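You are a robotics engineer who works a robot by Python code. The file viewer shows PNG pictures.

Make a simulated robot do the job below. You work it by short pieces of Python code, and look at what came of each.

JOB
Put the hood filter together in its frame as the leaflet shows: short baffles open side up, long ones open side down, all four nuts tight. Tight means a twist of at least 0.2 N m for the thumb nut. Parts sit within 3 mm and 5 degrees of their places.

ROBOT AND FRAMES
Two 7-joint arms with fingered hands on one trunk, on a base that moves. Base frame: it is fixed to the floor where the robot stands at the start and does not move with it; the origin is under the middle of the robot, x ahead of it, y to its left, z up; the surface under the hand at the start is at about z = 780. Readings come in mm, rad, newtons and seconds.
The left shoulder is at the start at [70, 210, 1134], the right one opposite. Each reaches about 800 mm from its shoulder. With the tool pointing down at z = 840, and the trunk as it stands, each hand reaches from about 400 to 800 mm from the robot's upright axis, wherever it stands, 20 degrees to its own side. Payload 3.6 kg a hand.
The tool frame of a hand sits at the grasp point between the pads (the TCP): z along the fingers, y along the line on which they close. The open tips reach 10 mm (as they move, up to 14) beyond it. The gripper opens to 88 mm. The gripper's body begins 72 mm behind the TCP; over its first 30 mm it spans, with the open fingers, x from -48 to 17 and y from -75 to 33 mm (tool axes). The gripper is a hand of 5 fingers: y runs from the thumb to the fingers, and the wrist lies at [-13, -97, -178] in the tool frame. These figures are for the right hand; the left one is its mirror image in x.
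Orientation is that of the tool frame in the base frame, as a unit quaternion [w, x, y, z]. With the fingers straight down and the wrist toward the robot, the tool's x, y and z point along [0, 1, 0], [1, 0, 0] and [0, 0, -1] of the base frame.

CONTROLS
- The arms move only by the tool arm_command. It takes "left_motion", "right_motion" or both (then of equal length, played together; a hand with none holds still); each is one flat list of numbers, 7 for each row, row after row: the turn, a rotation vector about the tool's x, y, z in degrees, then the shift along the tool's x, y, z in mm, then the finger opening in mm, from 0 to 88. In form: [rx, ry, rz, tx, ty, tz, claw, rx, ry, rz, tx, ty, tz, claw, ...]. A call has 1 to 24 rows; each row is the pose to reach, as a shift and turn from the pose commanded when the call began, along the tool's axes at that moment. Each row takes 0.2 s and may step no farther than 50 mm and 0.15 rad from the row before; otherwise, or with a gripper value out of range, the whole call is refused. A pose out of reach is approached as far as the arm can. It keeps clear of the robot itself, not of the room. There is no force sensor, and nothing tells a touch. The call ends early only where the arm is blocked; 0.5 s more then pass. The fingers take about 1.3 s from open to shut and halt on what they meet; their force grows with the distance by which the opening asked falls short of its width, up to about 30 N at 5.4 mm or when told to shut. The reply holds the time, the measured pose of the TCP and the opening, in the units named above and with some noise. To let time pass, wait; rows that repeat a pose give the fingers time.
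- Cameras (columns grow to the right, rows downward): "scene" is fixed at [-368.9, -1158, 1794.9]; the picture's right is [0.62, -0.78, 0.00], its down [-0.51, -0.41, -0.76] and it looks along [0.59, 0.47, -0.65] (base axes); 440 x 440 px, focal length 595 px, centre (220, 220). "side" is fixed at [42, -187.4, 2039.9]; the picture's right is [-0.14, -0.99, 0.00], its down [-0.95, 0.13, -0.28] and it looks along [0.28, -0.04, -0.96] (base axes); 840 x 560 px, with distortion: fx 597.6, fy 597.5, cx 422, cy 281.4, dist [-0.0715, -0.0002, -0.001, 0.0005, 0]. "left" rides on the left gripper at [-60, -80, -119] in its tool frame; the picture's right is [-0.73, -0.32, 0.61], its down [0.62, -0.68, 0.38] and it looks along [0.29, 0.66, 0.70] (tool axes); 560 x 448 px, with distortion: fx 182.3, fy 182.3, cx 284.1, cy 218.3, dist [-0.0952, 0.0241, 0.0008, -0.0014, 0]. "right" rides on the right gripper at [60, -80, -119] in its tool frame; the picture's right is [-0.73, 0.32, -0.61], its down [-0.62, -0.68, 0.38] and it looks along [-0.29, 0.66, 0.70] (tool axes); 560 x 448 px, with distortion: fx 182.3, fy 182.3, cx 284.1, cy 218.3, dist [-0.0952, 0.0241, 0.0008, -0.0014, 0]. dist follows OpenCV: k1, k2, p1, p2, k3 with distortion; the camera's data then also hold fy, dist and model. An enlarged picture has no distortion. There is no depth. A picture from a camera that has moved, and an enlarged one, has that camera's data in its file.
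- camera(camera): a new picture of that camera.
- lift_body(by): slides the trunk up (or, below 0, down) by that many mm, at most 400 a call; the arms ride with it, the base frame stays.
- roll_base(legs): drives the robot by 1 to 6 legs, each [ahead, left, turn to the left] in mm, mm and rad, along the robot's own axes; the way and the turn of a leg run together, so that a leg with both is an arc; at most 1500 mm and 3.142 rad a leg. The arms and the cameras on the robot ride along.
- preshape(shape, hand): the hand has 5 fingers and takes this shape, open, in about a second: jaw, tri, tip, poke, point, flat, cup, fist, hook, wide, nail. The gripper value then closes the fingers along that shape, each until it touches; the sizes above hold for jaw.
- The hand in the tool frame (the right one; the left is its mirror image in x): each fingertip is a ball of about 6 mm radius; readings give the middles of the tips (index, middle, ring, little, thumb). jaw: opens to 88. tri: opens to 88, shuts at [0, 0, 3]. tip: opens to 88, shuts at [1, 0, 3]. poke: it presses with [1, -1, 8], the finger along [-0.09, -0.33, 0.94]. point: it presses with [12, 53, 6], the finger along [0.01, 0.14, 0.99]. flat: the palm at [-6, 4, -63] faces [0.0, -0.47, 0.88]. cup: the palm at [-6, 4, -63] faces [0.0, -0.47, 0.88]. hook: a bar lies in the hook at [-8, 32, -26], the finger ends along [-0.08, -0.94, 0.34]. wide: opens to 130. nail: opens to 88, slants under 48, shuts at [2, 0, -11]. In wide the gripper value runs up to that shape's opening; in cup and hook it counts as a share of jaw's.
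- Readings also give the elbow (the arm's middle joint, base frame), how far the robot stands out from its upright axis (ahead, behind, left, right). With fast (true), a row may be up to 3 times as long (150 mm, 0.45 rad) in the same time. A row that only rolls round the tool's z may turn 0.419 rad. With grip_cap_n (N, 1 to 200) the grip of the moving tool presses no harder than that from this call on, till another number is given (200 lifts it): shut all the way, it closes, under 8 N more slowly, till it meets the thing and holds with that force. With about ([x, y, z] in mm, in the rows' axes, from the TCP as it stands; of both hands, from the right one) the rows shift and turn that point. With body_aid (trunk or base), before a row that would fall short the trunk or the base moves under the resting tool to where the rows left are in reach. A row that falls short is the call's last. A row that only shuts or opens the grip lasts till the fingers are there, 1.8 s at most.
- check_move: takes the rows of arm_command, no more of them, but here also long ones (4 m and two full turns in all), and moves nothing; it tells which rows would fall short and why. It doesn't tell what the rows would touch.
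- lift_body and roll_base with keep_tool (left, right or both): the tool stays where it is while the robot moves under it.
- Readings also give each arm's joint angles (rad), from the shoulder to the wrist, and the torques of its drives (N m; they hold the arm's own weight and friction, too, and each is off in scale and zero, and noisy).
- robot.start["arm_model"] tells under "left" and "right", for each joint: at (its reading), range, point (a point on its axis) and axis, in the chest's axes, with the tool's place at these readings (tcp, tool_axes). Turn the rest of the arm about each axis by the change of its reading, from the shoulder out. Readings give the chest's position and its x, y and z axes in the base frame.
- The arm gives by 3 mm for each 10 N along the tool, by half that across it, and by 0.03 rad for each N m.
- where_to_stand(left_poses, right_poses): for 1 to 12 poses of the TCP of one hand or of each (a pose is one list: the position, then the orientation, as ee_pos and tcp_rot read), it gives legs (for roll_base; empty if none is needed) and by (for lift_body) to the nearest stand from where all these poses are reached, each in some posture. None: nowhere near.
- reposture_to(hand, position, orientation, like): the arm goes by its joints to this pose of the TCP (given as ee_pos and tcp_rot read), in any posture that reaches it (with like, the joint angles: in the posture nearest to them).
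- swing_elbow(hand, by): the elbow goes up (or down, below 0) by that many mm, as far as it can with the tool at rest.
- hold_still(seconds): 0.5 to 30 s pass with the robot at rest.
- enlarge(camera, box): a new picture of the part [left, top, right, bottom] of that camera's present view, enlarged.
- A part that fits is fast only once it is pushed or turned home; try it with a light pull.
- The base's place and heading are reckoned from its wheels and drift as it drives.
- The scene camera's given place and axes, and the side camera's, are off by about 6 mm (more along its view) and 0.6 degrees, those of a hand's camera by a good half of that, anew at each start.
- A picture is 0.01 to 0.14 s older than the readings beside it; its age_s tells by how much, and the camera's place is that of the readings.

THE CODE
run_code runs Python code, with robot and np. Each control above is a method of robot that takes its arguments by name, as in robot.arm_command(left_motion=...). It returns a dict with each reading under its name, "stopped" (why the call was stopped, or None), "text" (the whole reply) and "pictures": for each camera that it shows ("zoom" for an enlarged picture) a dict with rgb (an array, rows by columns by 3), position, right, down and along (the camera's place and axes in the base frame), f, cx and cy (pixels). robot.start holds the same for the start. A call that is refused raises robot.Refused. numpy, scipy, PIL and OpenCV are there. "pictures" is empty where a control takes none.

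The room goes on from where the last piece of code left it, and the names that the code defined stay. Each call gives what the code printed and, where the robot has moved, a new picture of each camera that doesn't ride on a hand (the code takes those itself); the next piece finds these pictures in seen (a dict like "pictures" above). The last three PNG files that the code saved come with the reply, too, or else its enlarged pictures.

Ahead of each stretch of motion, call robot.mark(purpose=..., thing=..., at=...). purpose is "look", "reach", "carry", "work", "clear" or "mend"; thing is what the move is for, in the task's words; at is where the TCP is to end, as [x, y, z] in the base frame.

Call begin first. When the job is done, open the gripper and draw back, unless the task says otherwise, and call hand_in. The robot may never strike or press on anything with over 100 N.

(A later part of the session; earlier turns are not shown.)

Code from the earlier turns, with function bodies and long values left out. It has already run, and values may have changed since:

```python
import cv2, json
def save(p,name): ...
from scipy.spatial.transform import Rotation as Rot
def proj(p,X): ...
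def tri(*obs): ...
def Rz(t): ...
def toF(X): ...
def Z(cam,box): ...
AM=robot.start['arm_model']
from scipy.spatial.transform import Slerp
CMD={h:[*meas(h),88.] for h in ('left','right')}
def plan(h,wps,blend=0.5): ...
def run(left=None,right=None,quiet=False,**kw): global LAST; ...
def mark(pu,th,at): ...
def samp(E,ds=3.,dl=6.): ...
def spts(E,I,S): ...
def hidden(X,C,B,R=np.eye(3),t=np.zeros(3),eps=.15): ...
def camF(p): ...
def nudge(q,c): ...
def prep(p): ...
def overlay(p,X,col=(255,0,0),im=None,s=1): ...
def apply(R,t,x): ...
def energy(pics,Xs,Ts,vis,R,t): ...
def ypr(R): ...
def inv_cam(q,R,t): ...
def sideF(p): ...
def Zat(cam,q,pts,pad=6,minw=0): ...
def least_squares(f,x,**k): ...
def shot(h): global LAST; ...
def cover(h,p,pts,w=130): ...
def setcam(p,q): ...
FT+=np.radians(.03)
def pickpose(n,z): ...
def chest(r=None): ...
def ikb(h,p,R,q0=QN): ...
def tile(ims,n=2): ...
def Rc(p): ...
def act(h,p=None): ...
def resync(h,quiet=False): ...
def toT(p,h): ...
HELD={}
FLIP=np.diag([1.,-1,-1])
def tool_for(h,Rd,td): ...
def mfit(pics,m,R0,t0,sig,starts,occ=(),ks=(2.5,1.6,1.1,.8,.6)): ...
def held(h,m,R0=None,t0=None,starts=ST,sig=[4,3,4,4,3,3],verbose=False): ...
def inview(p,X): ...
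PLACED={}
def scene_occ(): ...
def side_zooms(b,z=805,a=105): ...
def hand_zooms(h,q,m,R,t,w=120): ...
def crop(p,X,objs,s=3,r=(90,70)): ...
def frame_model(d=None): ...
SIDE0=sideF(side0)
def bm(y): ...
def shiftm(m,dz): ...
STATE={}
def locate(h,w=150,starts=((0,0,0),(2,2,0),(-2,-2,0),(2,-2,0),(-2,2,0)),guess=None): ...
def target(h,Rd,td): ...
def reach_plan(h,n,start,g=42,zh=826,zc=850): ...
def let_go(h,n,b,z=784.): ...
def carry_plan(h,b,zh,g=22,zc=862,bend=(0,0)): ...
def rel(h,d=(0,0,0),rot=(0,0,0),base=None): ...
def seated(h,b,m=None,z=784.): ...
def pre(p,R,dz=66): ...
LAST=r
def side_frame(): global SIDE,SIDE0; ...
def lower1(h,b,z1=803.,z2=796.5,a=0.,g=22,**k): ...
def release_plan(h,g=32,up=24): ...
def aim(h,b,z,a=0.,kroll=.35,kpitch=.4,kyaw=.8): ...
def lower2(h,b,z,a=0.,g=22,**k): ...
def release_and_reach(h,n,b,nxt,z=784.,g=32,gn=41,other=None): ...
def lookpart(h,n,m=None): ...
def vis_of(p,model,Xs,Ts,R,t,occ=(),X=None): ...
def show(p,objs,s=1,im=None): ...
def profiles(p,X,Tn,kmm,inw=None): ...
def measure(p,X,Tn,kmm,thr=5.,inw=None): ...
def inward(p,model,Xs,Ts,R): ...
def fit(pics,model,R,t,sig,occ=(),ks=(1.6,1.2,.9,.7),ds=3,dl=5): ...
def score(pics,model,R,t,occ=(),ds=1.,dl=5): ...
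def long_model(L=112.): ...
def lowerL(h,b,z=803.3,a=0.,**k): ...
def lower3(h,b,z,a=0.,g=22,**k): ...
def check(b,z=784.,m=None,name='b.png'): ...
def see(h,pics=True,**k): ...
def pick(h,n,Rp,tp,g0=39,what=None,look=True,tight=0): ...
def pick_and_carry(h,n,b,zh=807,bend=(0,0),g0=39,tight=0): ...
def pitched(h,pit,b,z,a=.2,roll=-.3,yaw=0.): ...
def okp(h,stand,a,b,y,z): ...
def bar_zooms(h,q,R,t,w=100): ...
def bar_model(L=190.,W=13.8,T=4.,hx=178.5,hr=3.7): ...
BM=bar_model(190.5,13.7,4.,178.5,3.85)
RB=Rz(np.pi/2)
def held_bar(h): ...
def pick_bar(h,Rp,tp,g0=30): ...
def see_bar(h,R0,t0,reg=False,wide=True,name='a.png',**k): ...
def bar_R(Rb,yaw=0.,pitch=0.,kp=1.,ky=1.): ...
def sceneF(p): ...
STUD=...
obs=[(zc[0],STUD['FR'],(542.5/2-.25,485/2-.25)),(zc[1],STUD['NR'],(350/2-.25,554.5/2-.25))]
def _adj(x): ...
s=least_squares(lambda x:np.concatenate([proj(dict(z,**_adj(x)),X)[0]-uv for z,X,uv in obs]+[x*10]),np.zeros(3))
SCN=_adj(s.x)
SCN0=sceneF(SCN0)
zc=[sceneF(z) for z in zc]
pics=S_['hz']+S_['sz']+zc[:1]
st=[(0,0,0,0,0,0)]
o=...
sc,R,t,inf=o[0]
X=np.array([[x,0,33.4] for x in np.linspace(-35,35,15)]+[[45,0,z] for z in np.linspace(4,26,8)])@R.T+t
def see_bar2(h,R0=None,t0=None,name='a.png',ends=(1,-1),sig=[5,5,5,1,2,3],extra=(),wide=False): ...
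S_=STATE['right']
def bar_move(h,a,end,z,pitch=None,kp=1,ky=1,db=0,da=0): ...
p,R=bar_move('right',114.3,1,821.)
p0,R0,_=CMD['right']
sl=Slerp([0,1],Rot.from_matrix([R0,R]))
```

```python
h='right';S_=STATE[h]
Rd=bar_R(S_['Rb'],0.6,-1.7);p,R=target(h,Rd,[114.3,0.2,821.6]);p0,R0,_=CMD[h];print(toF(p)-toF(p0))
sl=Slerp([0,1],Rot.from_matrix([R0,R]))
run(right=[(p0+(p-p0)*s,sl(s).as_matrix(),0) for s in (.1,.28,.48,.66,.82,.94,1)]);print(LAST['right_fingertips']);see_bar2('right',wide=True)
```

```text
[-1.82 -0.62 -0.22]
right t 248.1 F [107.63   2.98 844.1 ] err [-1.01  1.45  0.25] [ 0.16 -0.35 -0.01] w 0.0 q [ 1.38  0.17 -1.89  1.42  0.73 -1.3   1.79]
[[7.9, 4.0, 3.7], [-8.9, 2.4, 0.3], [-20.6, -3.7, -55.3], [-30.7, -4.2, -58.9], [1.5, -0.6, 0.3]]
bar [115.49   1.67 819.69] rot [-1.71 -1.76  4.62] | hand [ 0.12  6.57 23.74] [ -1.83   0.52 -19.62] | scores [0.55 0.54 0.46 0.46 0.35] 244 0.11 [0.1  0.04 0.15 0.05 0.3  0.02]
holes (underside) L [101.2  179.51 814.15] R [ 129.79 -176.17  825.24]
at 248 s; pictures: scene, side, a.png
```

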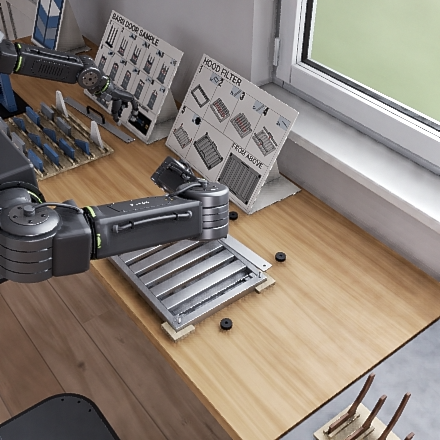

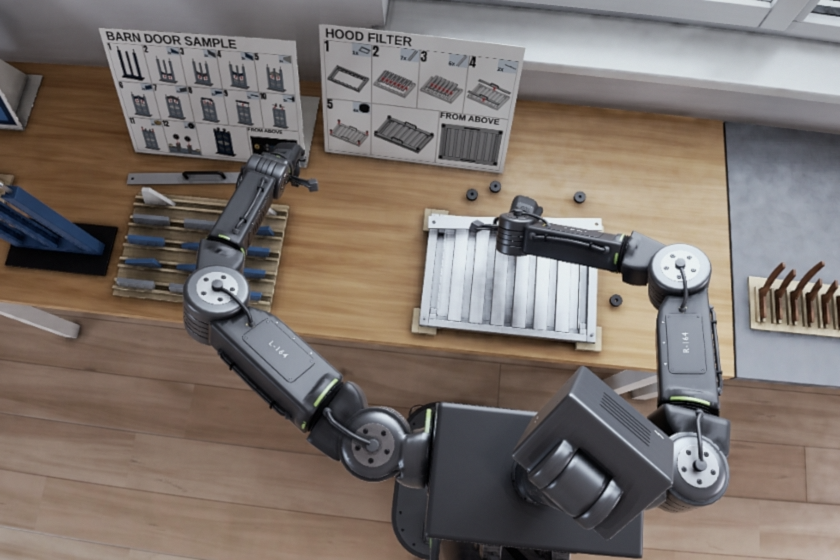

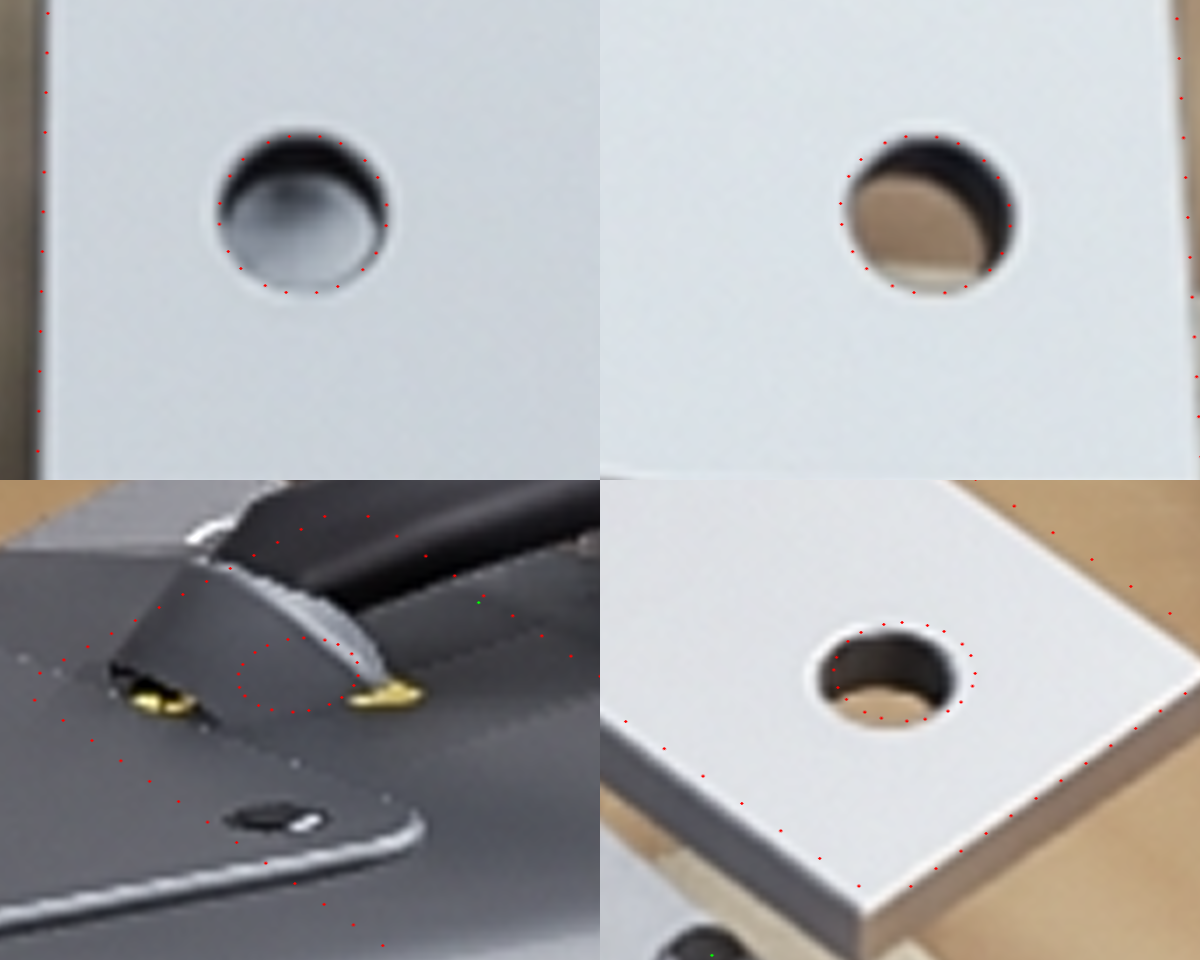

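```python
def quickL(guess=(110,179,822)):
    z=sideF(Zat('side',SIDE0,[[114,120,822]]));g=z['rgb'].astype(float).mean(2)
    return z
ims=[]
for i in range(4):
    r=robot.hold_still(seconds=.5);LAST=r
    z=sideF(Zat('side',SIDE0,[[114,120,822]]));u,v=proj(z,STUD['FL'])[0].astype(int)
    im=overlay(z,STUD['FL'][None],(0,255,0),None,4)[(v-70)*4:(v+70)*4,(u-50)*4:(u+55)*4];ims.append(im);print(r['t'],r['right_fingertips'])
save(tile(ims,4),'a.png')
```

```text
248.6 [[7.9, 4.0, 3.7], [-7.5, 0.8, 1.1], [-20.6, -3.7, -55.3], [-30.7, -4.2, -58.9], [1.5, -0.6, 0.3]]
249.1 [[7.9, 4.0, 3.7], [-8.5, 1.9, 1.3], [-20.6, -3.7, -55.3], [-30.7, -4.2, -58.9], [1.5, -0.6, 0.3]]
249.6 [[7.9, 4.0, 3.7], [-8.5, 1.9, 1.3], [-20.6, -3.7, -55.3], [-30.7, -4.2, -58.9], [1.5, -0.6, 0.3]]
250.1 [[7.9, 4.0, 3.7], [-8.5, 1.9, 1.3], [-20.6, -3.7, -55.3], [-30.7, -4.2, -58.9], [1.5, -0.6, 0.3]]
at 250 s; pictures: scene, side, a.png
```

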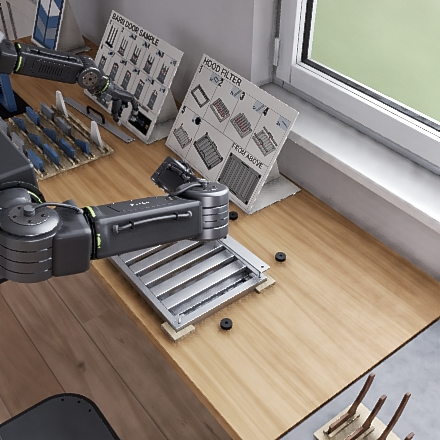

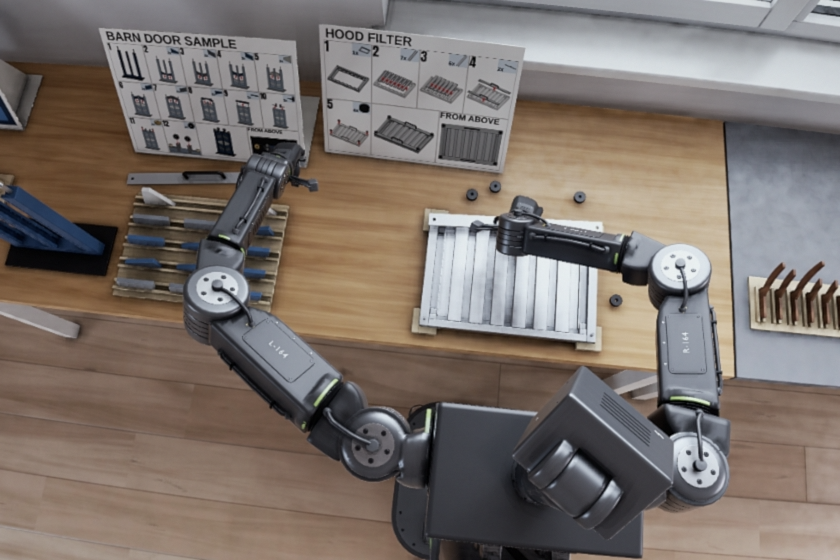

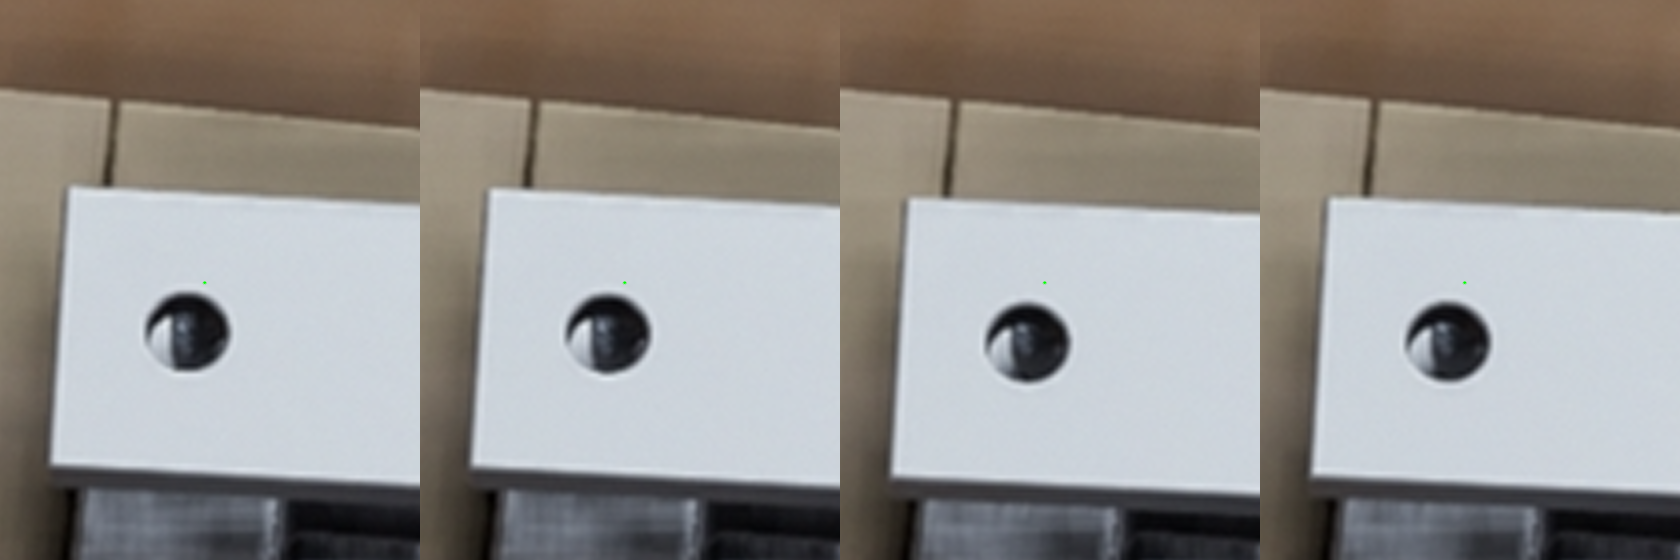

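```python
see_bar2('right',Rz(np.radians(2.5))@Rot.from_rotvec(np.radians([-1,0,0])).as_matrix()@RB,np.array([115,1.6,822.]),wide=True)
q=toT(shot('right'),'right');R0,t0=HELD['right'][:2];hz=bar_zooms('right',q,R0,t0)
o=mfit(hz,BM,R0,t0,[.5,4,3,3,3,3],[(0,y,z,0,0,0) for y in (-2,0,2) for z in (-2,0,2)])
for sc,R,t,inf in o[:4]: print('%.3f'%sc,t,np.degrees(Rot.from_matrix(R@FLIP.T).as_rotvec()),inf['n'],inf['med'],inf['sd'])
```

```text
bar [113.93   0.91 822.87] rot [-1.17 -0.72  2.39] | hand [-0.98  5.3  20.47] [ -0.69   0.92 -17.43] | scores [0.62 0.62 0.62 0.62 0.62] 270 0.1 [0.09 0.05 0.13 0.04 0.25 0.02]
holes (underside) L [106.5  179.22 819.17] R [ 121.36 -177.39  826.57]
0.855 [-0.64  5.61 20.68] [ -2.35   1.72 -17.44] 63 0.06 [0.17 0.34 1.16 1.15 0.46 0.18]
0.854 [-0.65  5.51 20.44] [ -2.26   1.67 -17.43] 63 0.05 [0.17 0.34 1.2  1.15 0.47 0.17]
0.852 [-0.76  5.13 19.62] [ -1.65   1.46 -17.39] 63 0.06 [0.17 0.29 0.87 0.89 0.37 0.16]
0.852 [-0.9   4.59 18.4 ] [ -0.93   1.16 -17.34] 61 0.04 [0.17 0.28 0.8  0.81 0.35 0.17]
at 250 s; pictures: a.png
```

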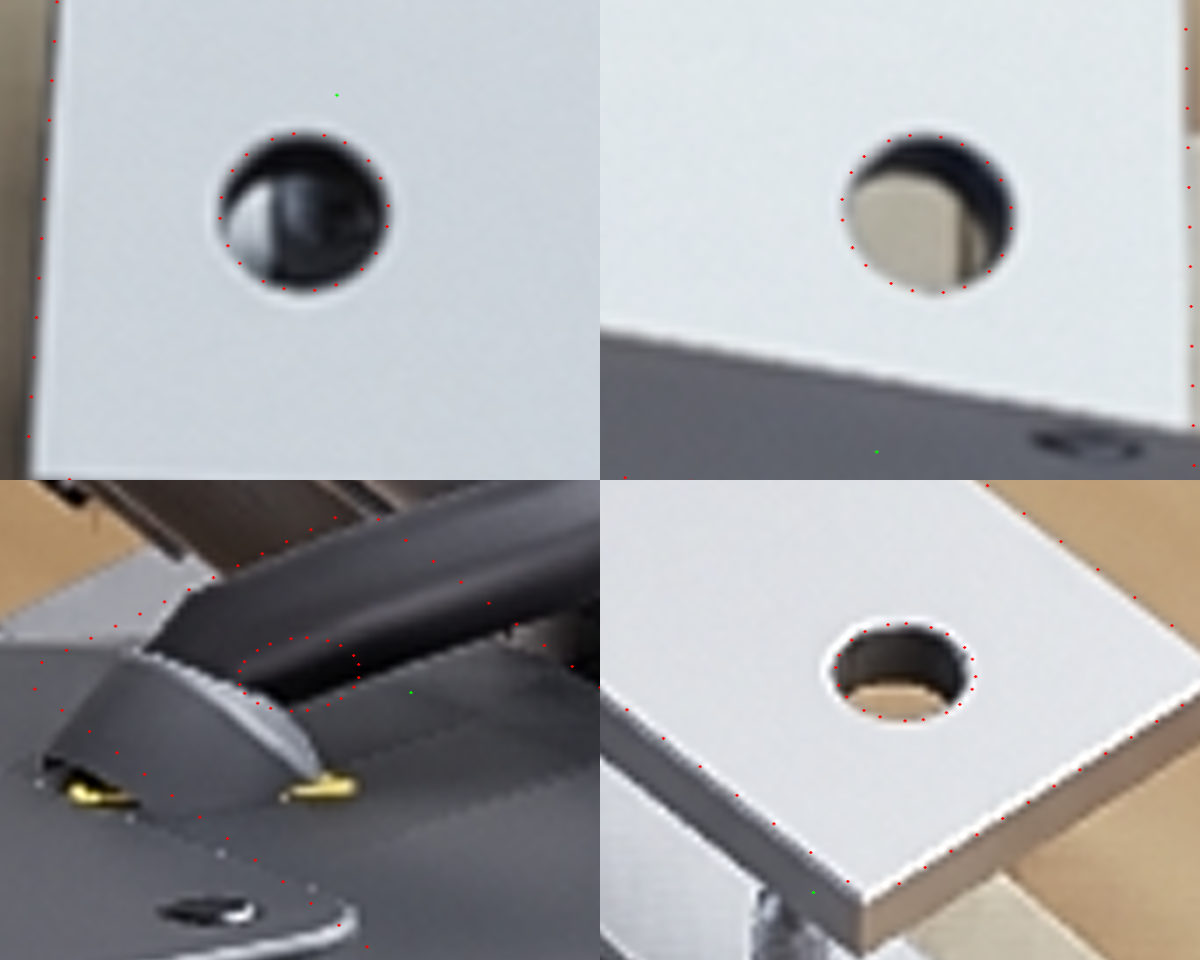

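```python
h='right';S_=STATE[h]
def smooth(h,p,R,n,g=0,start=None):
    p0,R0,_=start or CMD[h];sl=Slerp([0,1],Rot.from_matrix([R0,R]));u=np.arange(1,n+1)/n;s=u-np.sin(2*np.pi*u)/(2*np.pi)
    return [(p0+(p-p0)*k,sl(min(1,k)).as_matrix(),g) for k in s]
Rd=bar_R(S_['Rb'],0.05,0,kp=0);p,R=target(h,Rd,[114.1,0.,822.9])
ps=smooth(h,p,R,8);p2,R2=rel(h,(0,0,-3),(-.8,0,0),base=ps[-1]);ps+=smooth(h,p2,R2,5,start=ps[-1]);ps+=[ps[-1]]*2
run(right=ps);see_bar2('right',wide=True)
```

```text
right t 253.2 F [109.51   1.59 840.5 ] err [ 0.38  0.42 -0.38] [ 0.17  0.05 -0.29] w 0.0 q [ 1.36  0.15 -1.89  1.39  0.74 -1.34  1.8 ]
bar [115.71   0.08 818.61] rot [-2.3 -0.8 -0.4] | hand [ 1.06  4.81 21.44] [ -1.15   0.81 -17.25] | scores [0.61 0.61 0.61 0.61 0.61] 263 0.08 [0.1  0.04 0.12 0.03 0.24 0.02]
holes (underside) L [117.01 178.43 811.45] R [ 114.41 -178.27  825.78]
at 253 s; pictures: scene, side, a.png
```

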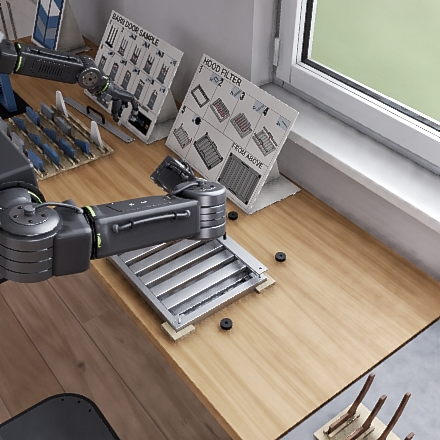

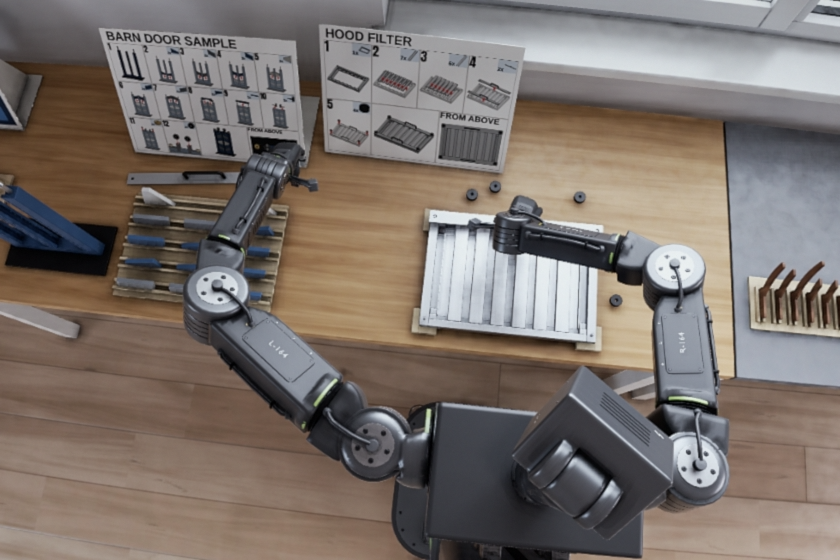

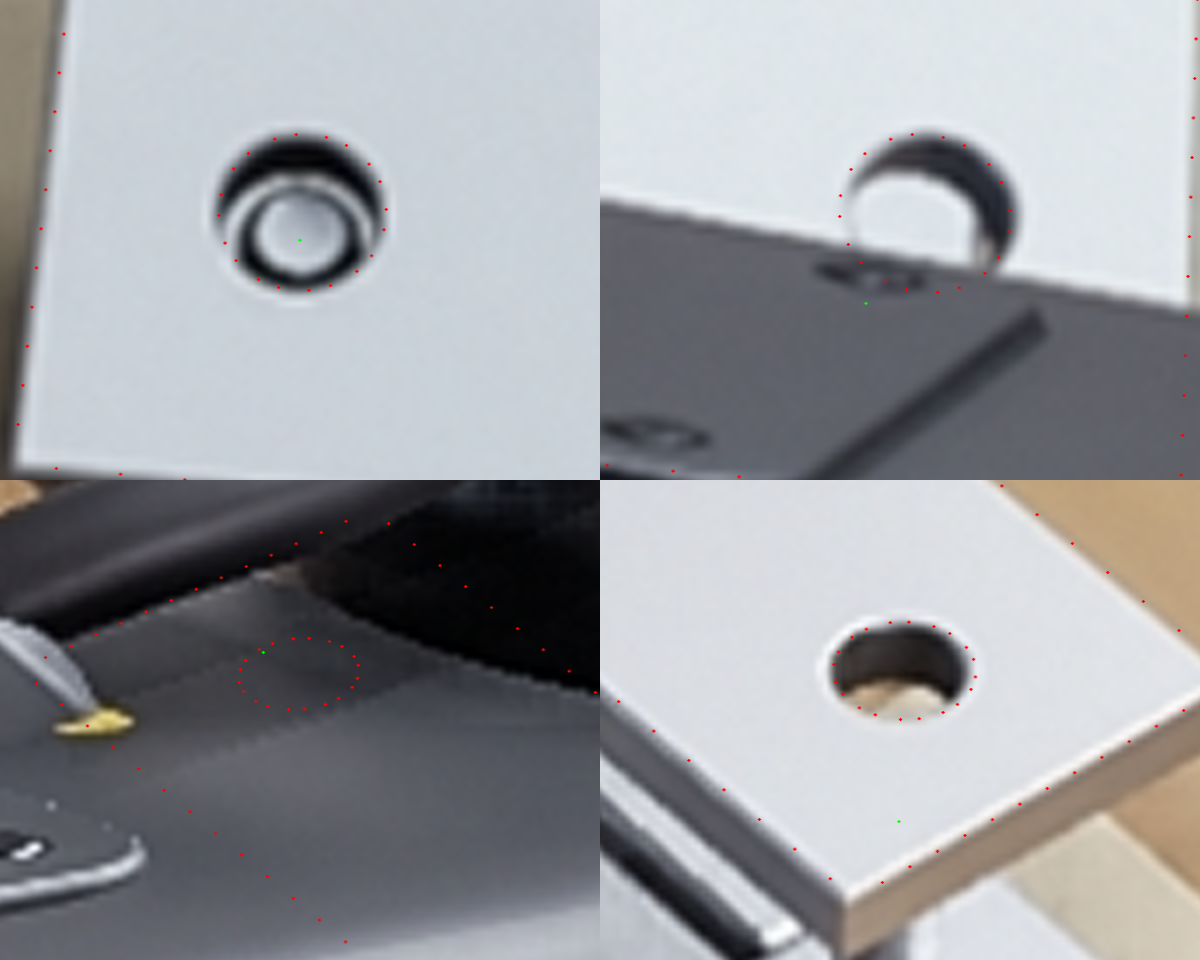

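```python
h='right';p,R=rel(h,(0,0,-5));ps=smooth(h,p,R,5);run(right=ps+[ps[-1]]);print(LAST['right_fingertips']);see_bar2('right')
```

```text
right t 255.0 F [110.26   1.46 836.2 ] err [1.08 0.12 0.32] [ 0.27  0.1  -0.29] w 0.0 q [ 1.35  0.14 -1.89  1.38  0.74 -1.33  1.8 ]
[[7.3, 4.2, 4.4], [-8.7, 1.7, 1.5], [-20.6, -3.7, -55.3], [-30.7, -4.2, -58.9], [0.6, 1.4, -0.6]]
bar [115.76  -0.05 814.03] rot [-1.83 -0.9  -0.89] | hand [ 0.65  5.59 22.44] [ -1.13   1.26 -16.72] | scores [0.59 0.59 0.59 0.59 0.59] 256 0.1 [0.11 0.05 0.12 0.03 0.26 0.02]
holes (underside) L [118.57 178.34 808.36] R [ 112.95 -178.44  819.71]
at 255 s; pictures: scene, side, a.png
```

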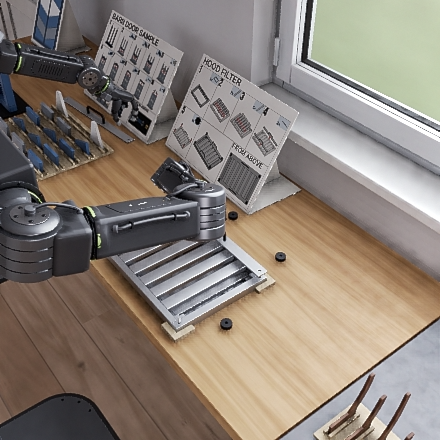

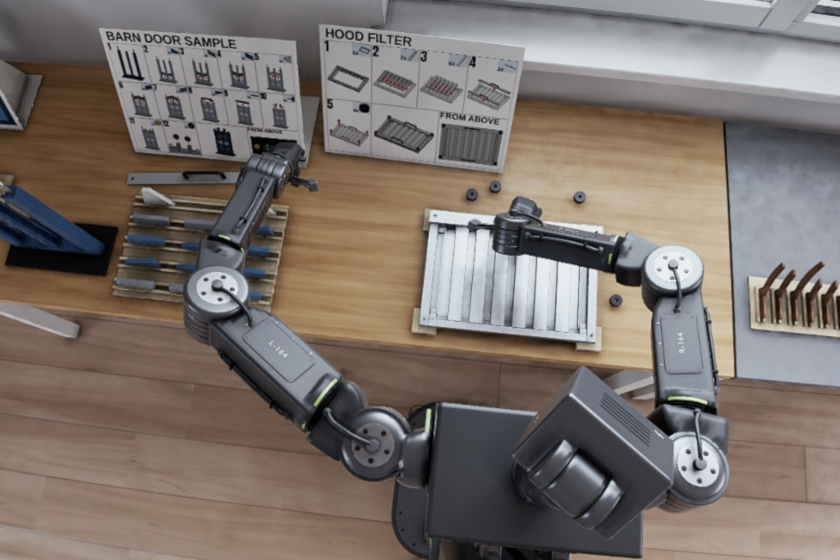

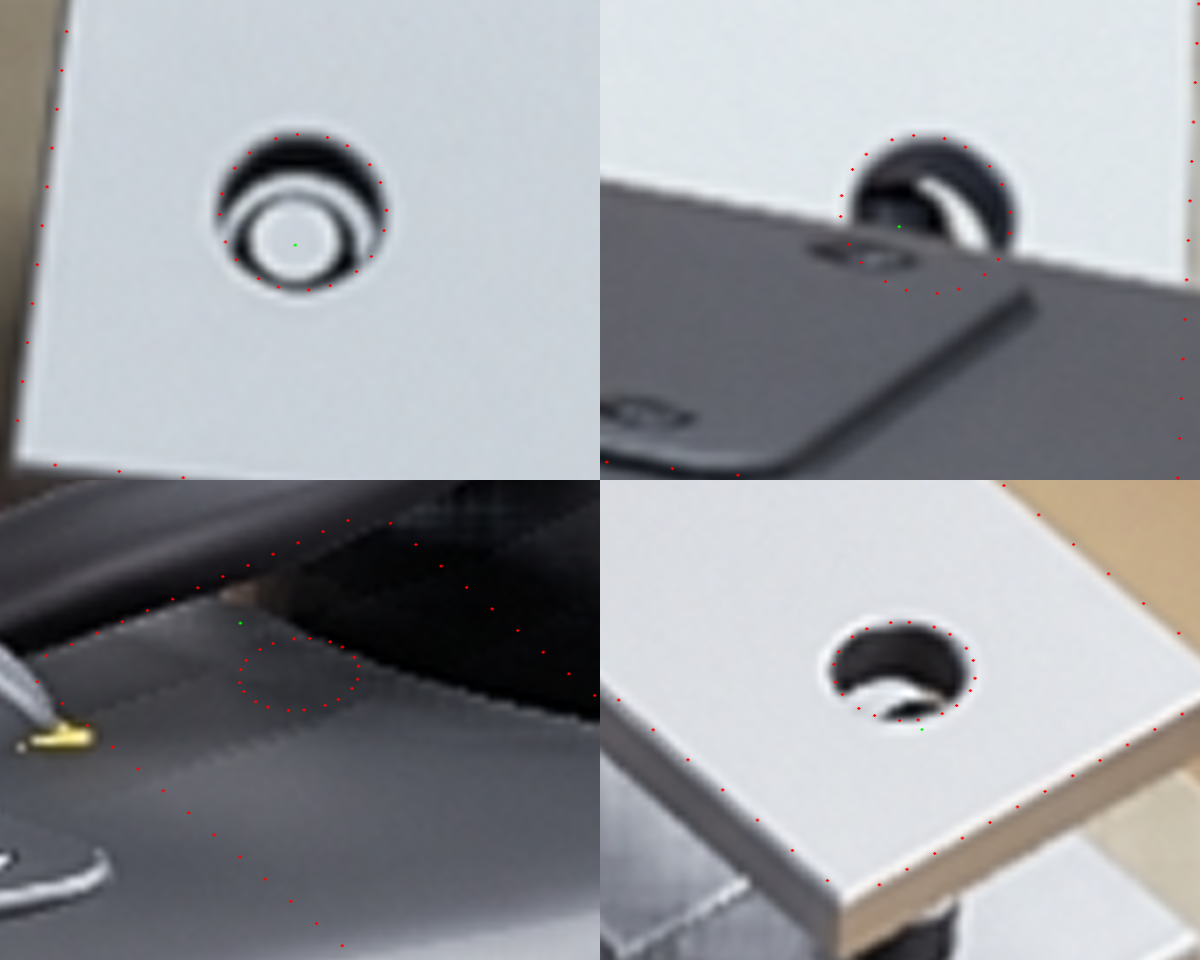

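```python
S_=STATE['right'];c=SIDE0['position'];Lt=S_['tb']+S_['Rb']@[178.5,0,4];Rt_=S_['tb']+S_['Rb']@[-178.5,0,4]
def bar_from(Lt,Rt_,roll=0):
    ax=(Lt-Rt_)/np.linalg.norm(Lt-Rt_);y=np.cross([0,0,1],ax);y/=np.linalg.norm(y);R=np.stack([ax,y,np.cross(ax,y)],1)@Rot.from_rotvec([roll,0,0]).as_matrix();return R,(Lt+Rt_)/2-R@[0,0,4]
zc2=sceneF(Zat('scene',SCN0,[[114,-70,825]]));ims=[]
for zl in (812,818.5,825):
    L2=c+(Lt-c)*(zl+4-c[2])/(Lt[2]-c[2]);R,t=bar_from(L2,Rt_);print(zl,L2,np.linalg.norm(L2-Rt_),S_['R'].T@(t-S_['P']),np.degrees(Rot.from_matrix(S_['R'].T@R@FLIP.T).as_rotvec()))
    im=show(zc2,[(BM,R,t)],s=4);X=np.array([[-45+4.5*np.cos(a),4.5*np.sin(a),4] for a in np.linspace(0,6.28,16)])@R.T+t
    im=overlay(zc2,X,(0,255,0),im,4);u,v=(proj(zc2,np.array([114,-65,825.]))[0]*4).astype(int);ims.append(im[v-280:v+280,u-280:u+280])
save(tile(ims,3),'a.png')
q=toT(shot('right'),'right');R0,t0=HELD['right'][:2];hz=bar_zooms('right',q,R0,t0)
o=mfit(hz,BM,R0,t0,[2,6,6,3,3,3],[(0,y*z/2,z,0,p_,0) for y in (1,) for z in (-6,-4,-2,0) for p_ in (0,1)])
for sc,R,t,inf in o: print('%.3f'%sc,t,np.degrees(Rot.from_matrix(R@FLIP.T).as_rotvec()),inf['n'],inf['med'],inf['sd'])
```

```text
812 [117.   178.37 816.  ] 356.78928081529074 [ 0.3   4.83 20.63] [ -0.15   1.71 -16.97]
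818.5 [114.31 178.21 822.5 ] 356.52147198818216 [-0.28  3.58 17.4 ] [ -0.     2.75 -17.4 ]
825 [111.62 178.04 829.  ] 356.39244984627027 [-0.86  2.32 14.16] [  0.15   3.78 -17.84]
0.874 [ 0.86  4.   17.2 ] [ -1.35   1.84 -16.69] 62 0.03 [0.66 0.4  1.12 0.9  0.44 0.17]
0.874 [ 0.55  3.97 16.99] [ -1.13   1.86 -16.71] 61 0.03 [0.66 0.39 1.1  0.89 0.43 0.17]
0.874 [ 0.64  4.72 18.58] [ -2.06   2.27 -16.79] 65 0.03 [0.66 0.41 1.24 1.02 0.47 0.16]
0.874 [ 0.6   4.28 17.65] [ -1.49   2.03 -16.75] 62 0.03 [0.66 0.39 1.09 0.9  0.42 0.17]
0.874 [ 0.9   4.26 17.77] [ -1.64   2.01 -16.73] 61 0.03 [0.66 0.41 1.2  0.94 0.47 0.17]
0.874 [ 0.64  4.55 18.23] [ -1.81   2.19 -16.78] 63 0.03 [0.66 0.4  1.15 0.95 0.44 0.17]
0.874 [ 0.93  4.46 18.21] [ -1.83   2.14 -16.77] 62 0.03 [0.66 0.43 1.28 0.99 0.49 0.17]
0.873 [ 0.83  3.7  16.58] [ -0.98   1.7  -16.67] 61 0.02 [0.66 0.4  1.11 0.9  0.43 0.17]
at 255 s; pictures: a.png
```

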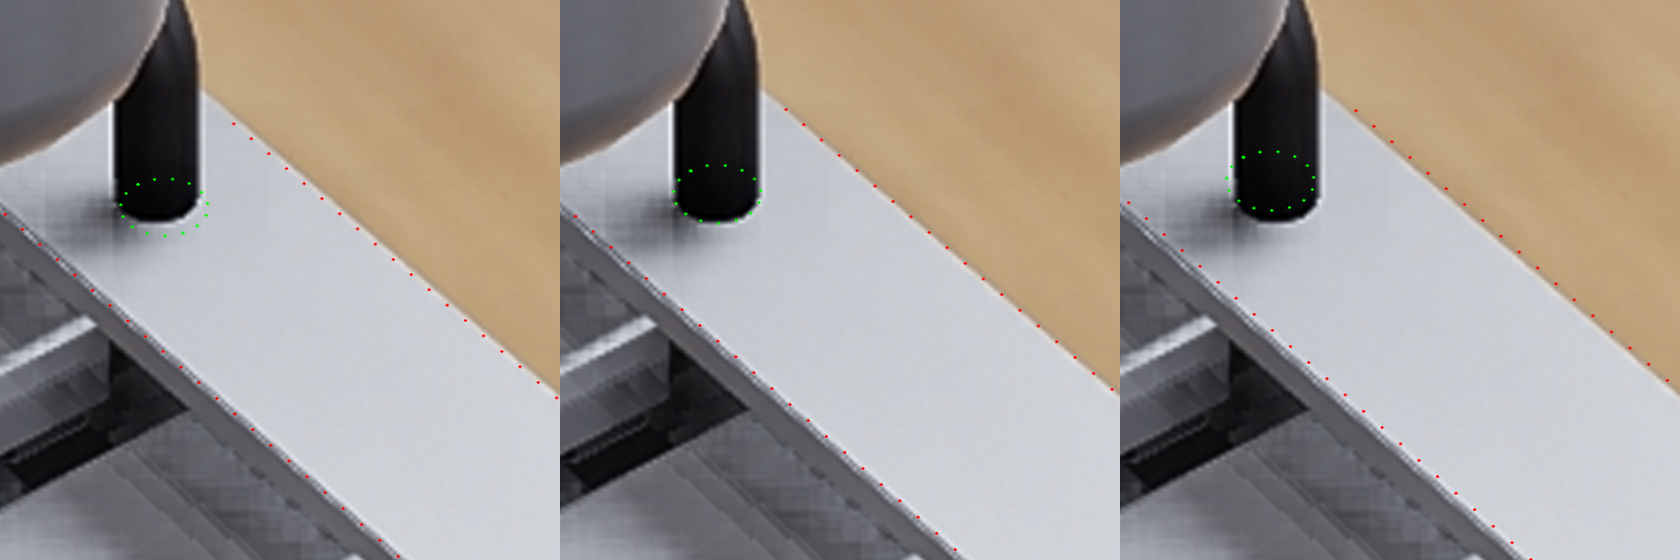

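```python
h='right';S_=STATE[h];L2=c+(Lt-c)*(822.5-c[2])/(Lt[2]-c[2]);R,t=bar_from(L2,Rt_);HELD[h]=(S_['R'].T@R,S_['R'].T@(t-S_['P']),BM)
p,R=rel(h,(.5,.1,-.5),(0,0,.15));ps=smooth(h,p,R,2);p,R=rel(h,(0,0,-6),base=ps[-1]);ps+=smooth(h,p,R,5,start=ps[-1]);run(right=ps);print(LAST['right_fingertips']);see_bar2('right')
```

```text
right t 256.8 F [110.22   1.24 829.  ] err [ 0.47 -0.05 -0.38] [ 0.17  0.05 -0.44] w 0.0 q [ 1.34  0.14 -1.89  1.36  0.73 -1.32  1.8 ]
[[8.7, 4.3, 3.9], [-7.2, -0.3, 1.1], [-20.6, -3.7, -55.3], [-30.7, -4.2, -58.9], [0.9, -0.3, 0.1]]
bar [114.75   0.69 812.57] rot [ 0.21 -2.55 -0.08] | hand [ 0.72  3.23 16.01] [ -2.48   3.65 -17.5 ] | scores [0.59 0.59 0.59 0.59 0.59] 268 0.08 [0.1  0.06 0.13 0.04 0.26 0.02]
holes (underside) L [114.98 179.19 813.22] R [ 114.52 -177.81  811.92]
at 257 s; pictures: scene, side, a.png
```

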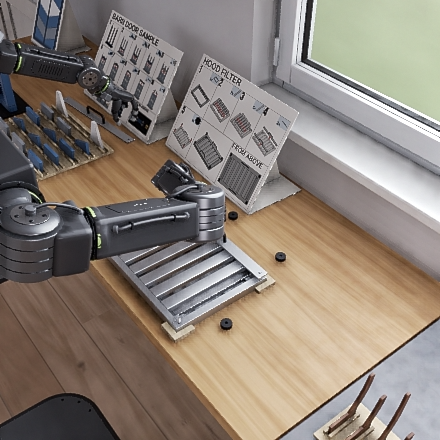

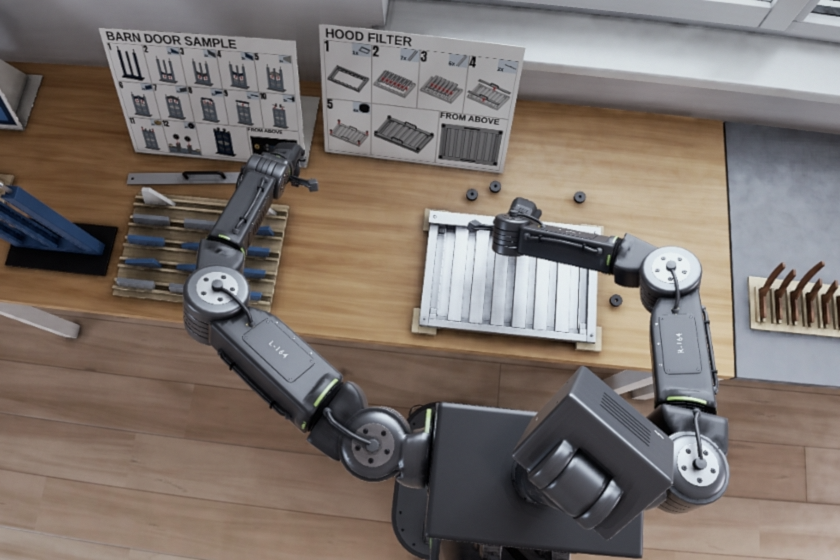

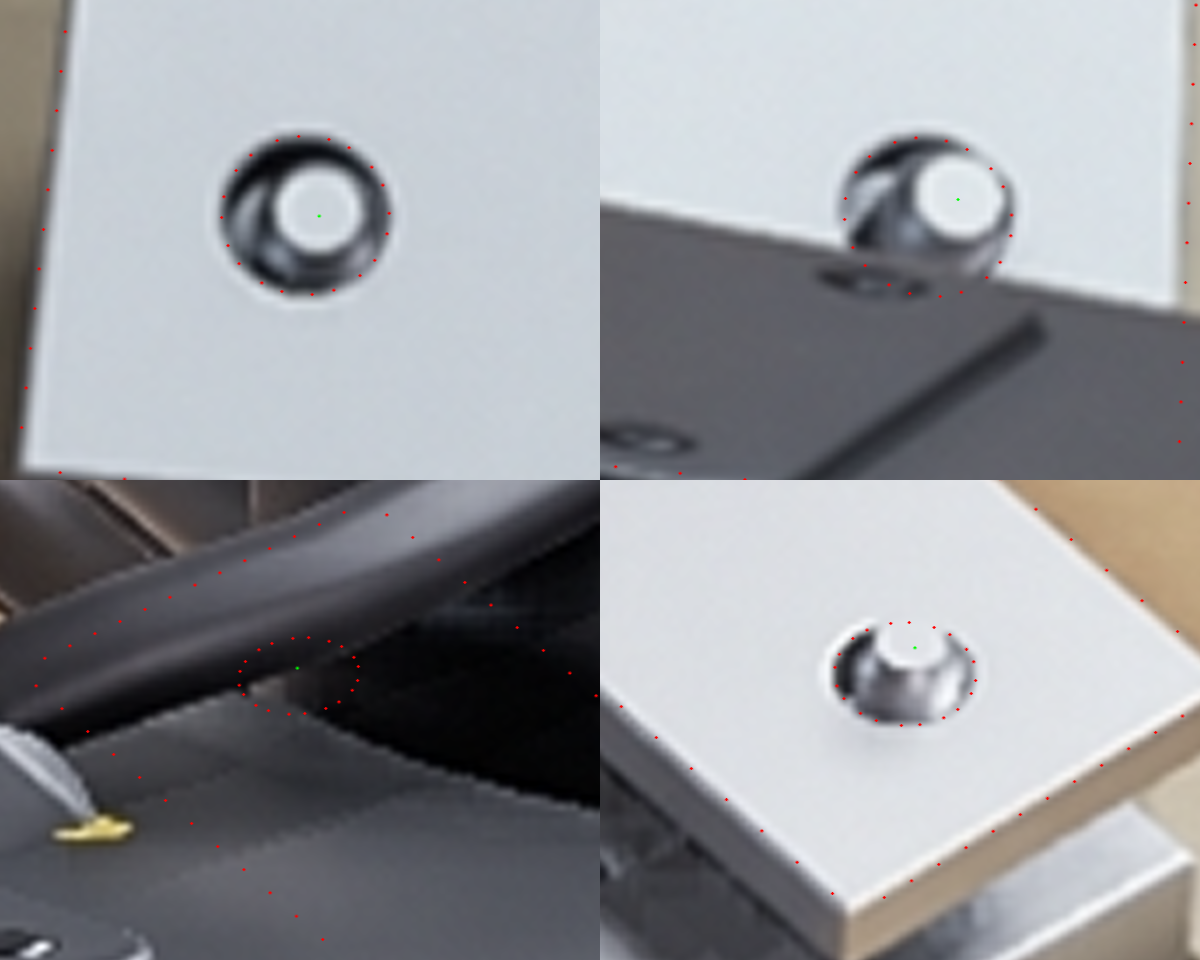

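```python
h='right';p,R=rel(h,(0,-.4,-10.2));ps=smooth(h,p,R,5)
run(right=ps);print(LAST['right_fingertips'],LAST['right_joint torques']);see_bar2('right',name='b.png')
mark('clear','handle bar',p+[0,0,70])
run(right=[(p,R,34)],quiet=True);print(LAST['right_fingertips'])
ps=plan(h,[(p+[0,0,25],R,34,12),(p+[0,0,70],R,34,25)]);run(right=ps);resync(h)
R0,t0=RB,np.array([114.3,0,802.6]);see_bar2(h,R0,t0);del HELD[h];PLACED['bar1']=(BM,RB,t0)
```

```text
right t 258.4 F [109.8    1.25 819.7 ] err [0.16 0.43 0.52] [ 0.17  0.05 -0.44] w 0.0 q [ 1.32  0.13 -1.9   1.33  0.71 -1.3   1.8 ]
[[7.4, 4.2, 4.9], [-7.2, -0.3, 1.1], [-20.6, -3.7, -55.3], [-30.7, -4.2, -58.9], [1.7, 0.7, -1.0]] [14.34, -1.56, 3.58, -0.81, -0.33, -0.11, -0.04]
bar [115.11   0.36 801.18] rot [-0.6  -2.23 -0.32] | hand [ 1.32  4.84 17.82] [ -2.25   2.86 -17.14] | scores [0.58 0.58 0.58 0.58 0.58] 254 0.08 [0.1  0.05 0.13 0.04 0.25 0.02]
holes (underside) L [116.16 178.85 799.33] R [ 114.07 -178.12  803.02]
[[7.0, 22.9, 4.3], [-6.9, 21.8, 3.4], [-20.6, -6.8, -47.3], [-31.1, -7.4, -51.9], [0.3, -24.2, 1.5]]
right t 261.6 F [109.75   0.2  889.7 ] err [-0.14 -0.57  0.52] [ 0.18 -0.2  -0.18] w 34.6 q [ 1.57  0.14 -2.    1.49  0.92 -1.31  1.86]
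right actual F [110.19   1.   889.46] off [0.44 0.21 0.28] [ 0.2  -0.03 -0.3 ]
bar [114.08   0.18 802.14] rot [-0.26 -0.45 -0.18] | hand [ 4.52  2.99 87.24] [ -0.27   2.6  -17.3 ] | scores [0.45 0.45 0.45 0.45 0.45] 192 0.06 [0.19 0.07 0.36 0.1  0.21 0.04]
holes (underside) L [114.64 178.68 801.35] R [ 113.52 -178.32  802.94]
at 262 s; pictures: scene, side, b.png, a.png
```

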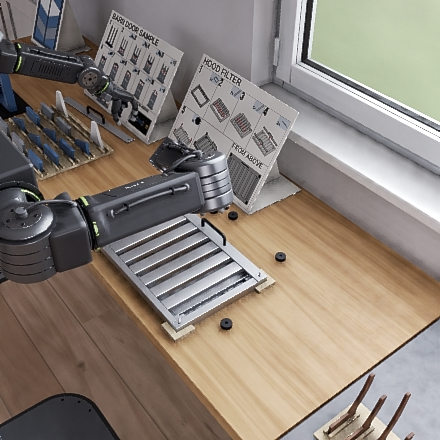

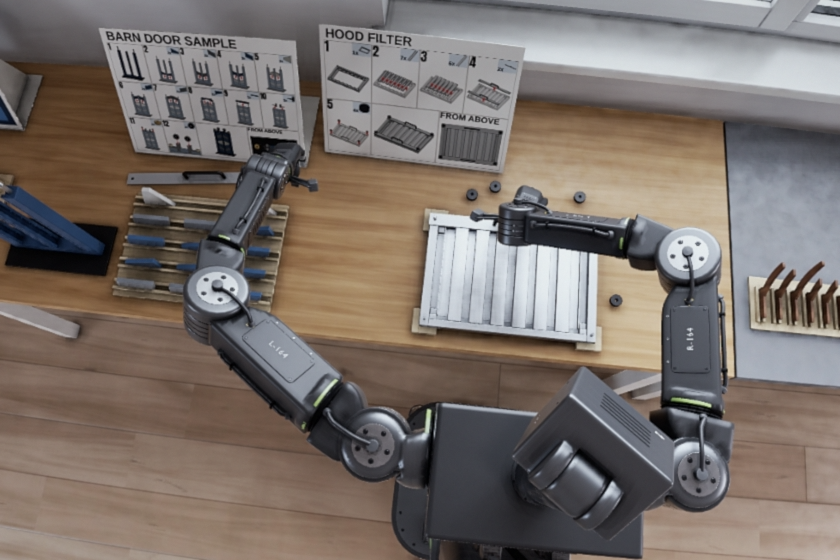

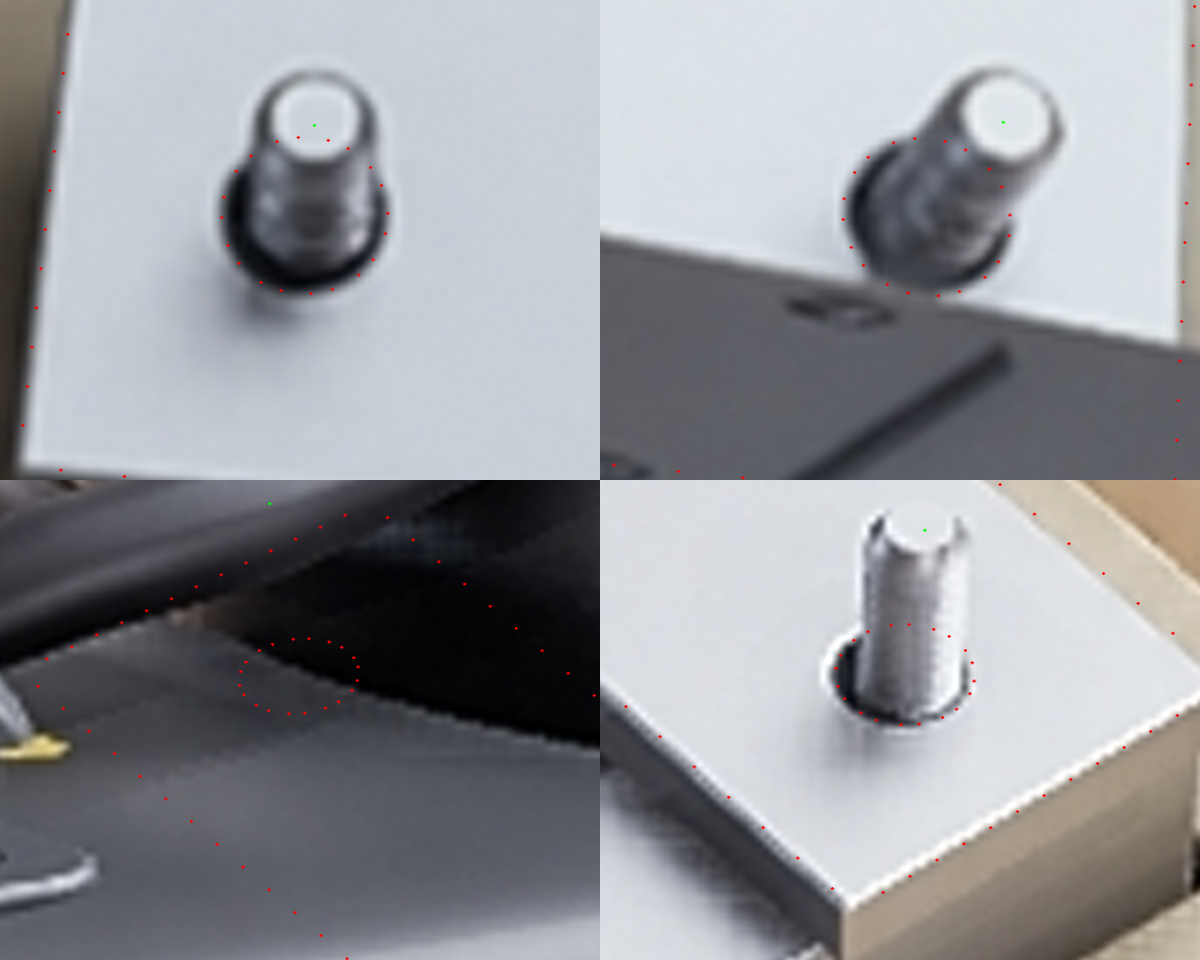

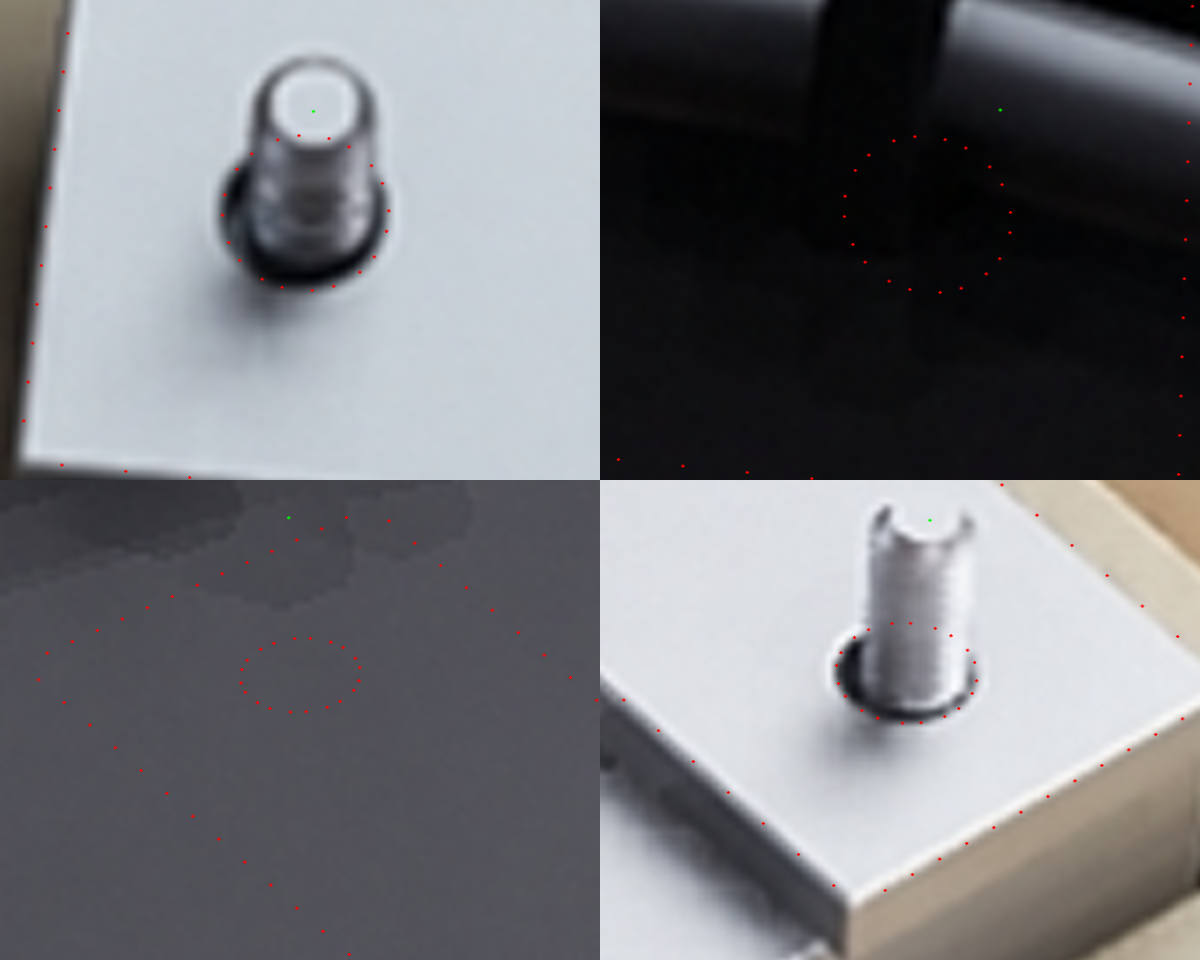

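```python
print(LAST['text'][:2500])
save(Z('side',[0,20,330,320]),'a.png');save(cv2.resize(Z('scene',[0,0,190,190])['rgb'],(880,880)),'b.png')
pl=shot('left');save(cv2.resize(pl['rgb'],(1120,896)),'c.png')
print(AM['left']['range'] if 'range' in AM['left'] else AM['left'])
```

```text
t: 261.6
left_ee_pos: [646.0, -4.3, 902.5]
left_tcp_rot: [0.002, 0.765, 0.644, -0.001]
left_gripper_width: 32.2
left_shape: tri
left_fingertips: [[-7.3, 23.0, 4.4], [7.6, 23.3, 4.5], [20.2, -4.7, -47.4], [30.0, -7.2, -51.8], [0.7, -23.1, 2.5]]
left_joint angles: [1.658, 1.079, -2.136, 1.227, 1.592, -0.494, 0.302]
left_joint torques: [13.25, -1.63, 6.1, -1.6, -0.01, 0.67, -0.03]
left_elbow: [285.9, 83.7, 1203.5]
right_ee_pos: [494.5, -452.7, 889.7]
right_tcp_rot: [0.017, 0.871, 0.491, -0.017]
right_gripper_width: 34.6
right_shape: tri
right_fingertips: [[7.0, 22.9, 4.3], [-6.9, 21.8, 3.4], [-21.4, -5.3, -46.7], [-31.1, -7.4, -51.9], [0.3, -24.2, 1.5]]
right_joint angles: [1.566, 0.143, -2.005, 1.485, 0.922, -1.306, 1.864]
right_joint torques: [13.86, -0.78, 3.17, -2.02, -0.22, -0.05, -0.03]
right_elbow: [256.2, -628.2, 1190.5]
right joints allow a turn about the tool's z of: [0.873, -1.047]
trunk travel left (down, up): [-737.0, 203.0]
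robot x, y, heading: [-57.7, -314.0, -0.243]
stands out: [658.0, 267.0, 547.0, 296.0]
chest position: [-51.3, -313.6, 1203.8]
chest axes: [[0.9705, -0.241, -0.003], [0.241, 0.9705, -0.0015], [0.0033, 0.0008, 1.0]]
[[-1.15192, 2.96706], [-0.40143, 2.56563], [-2.56563, 2.56563], [0.03491, 2.51327], [-2.86234, 2.86234], [-1.41372, 1.41372], [-3.00197, 3.00197]]
at 262 s; pictures: a.png, b.png, c.png
```

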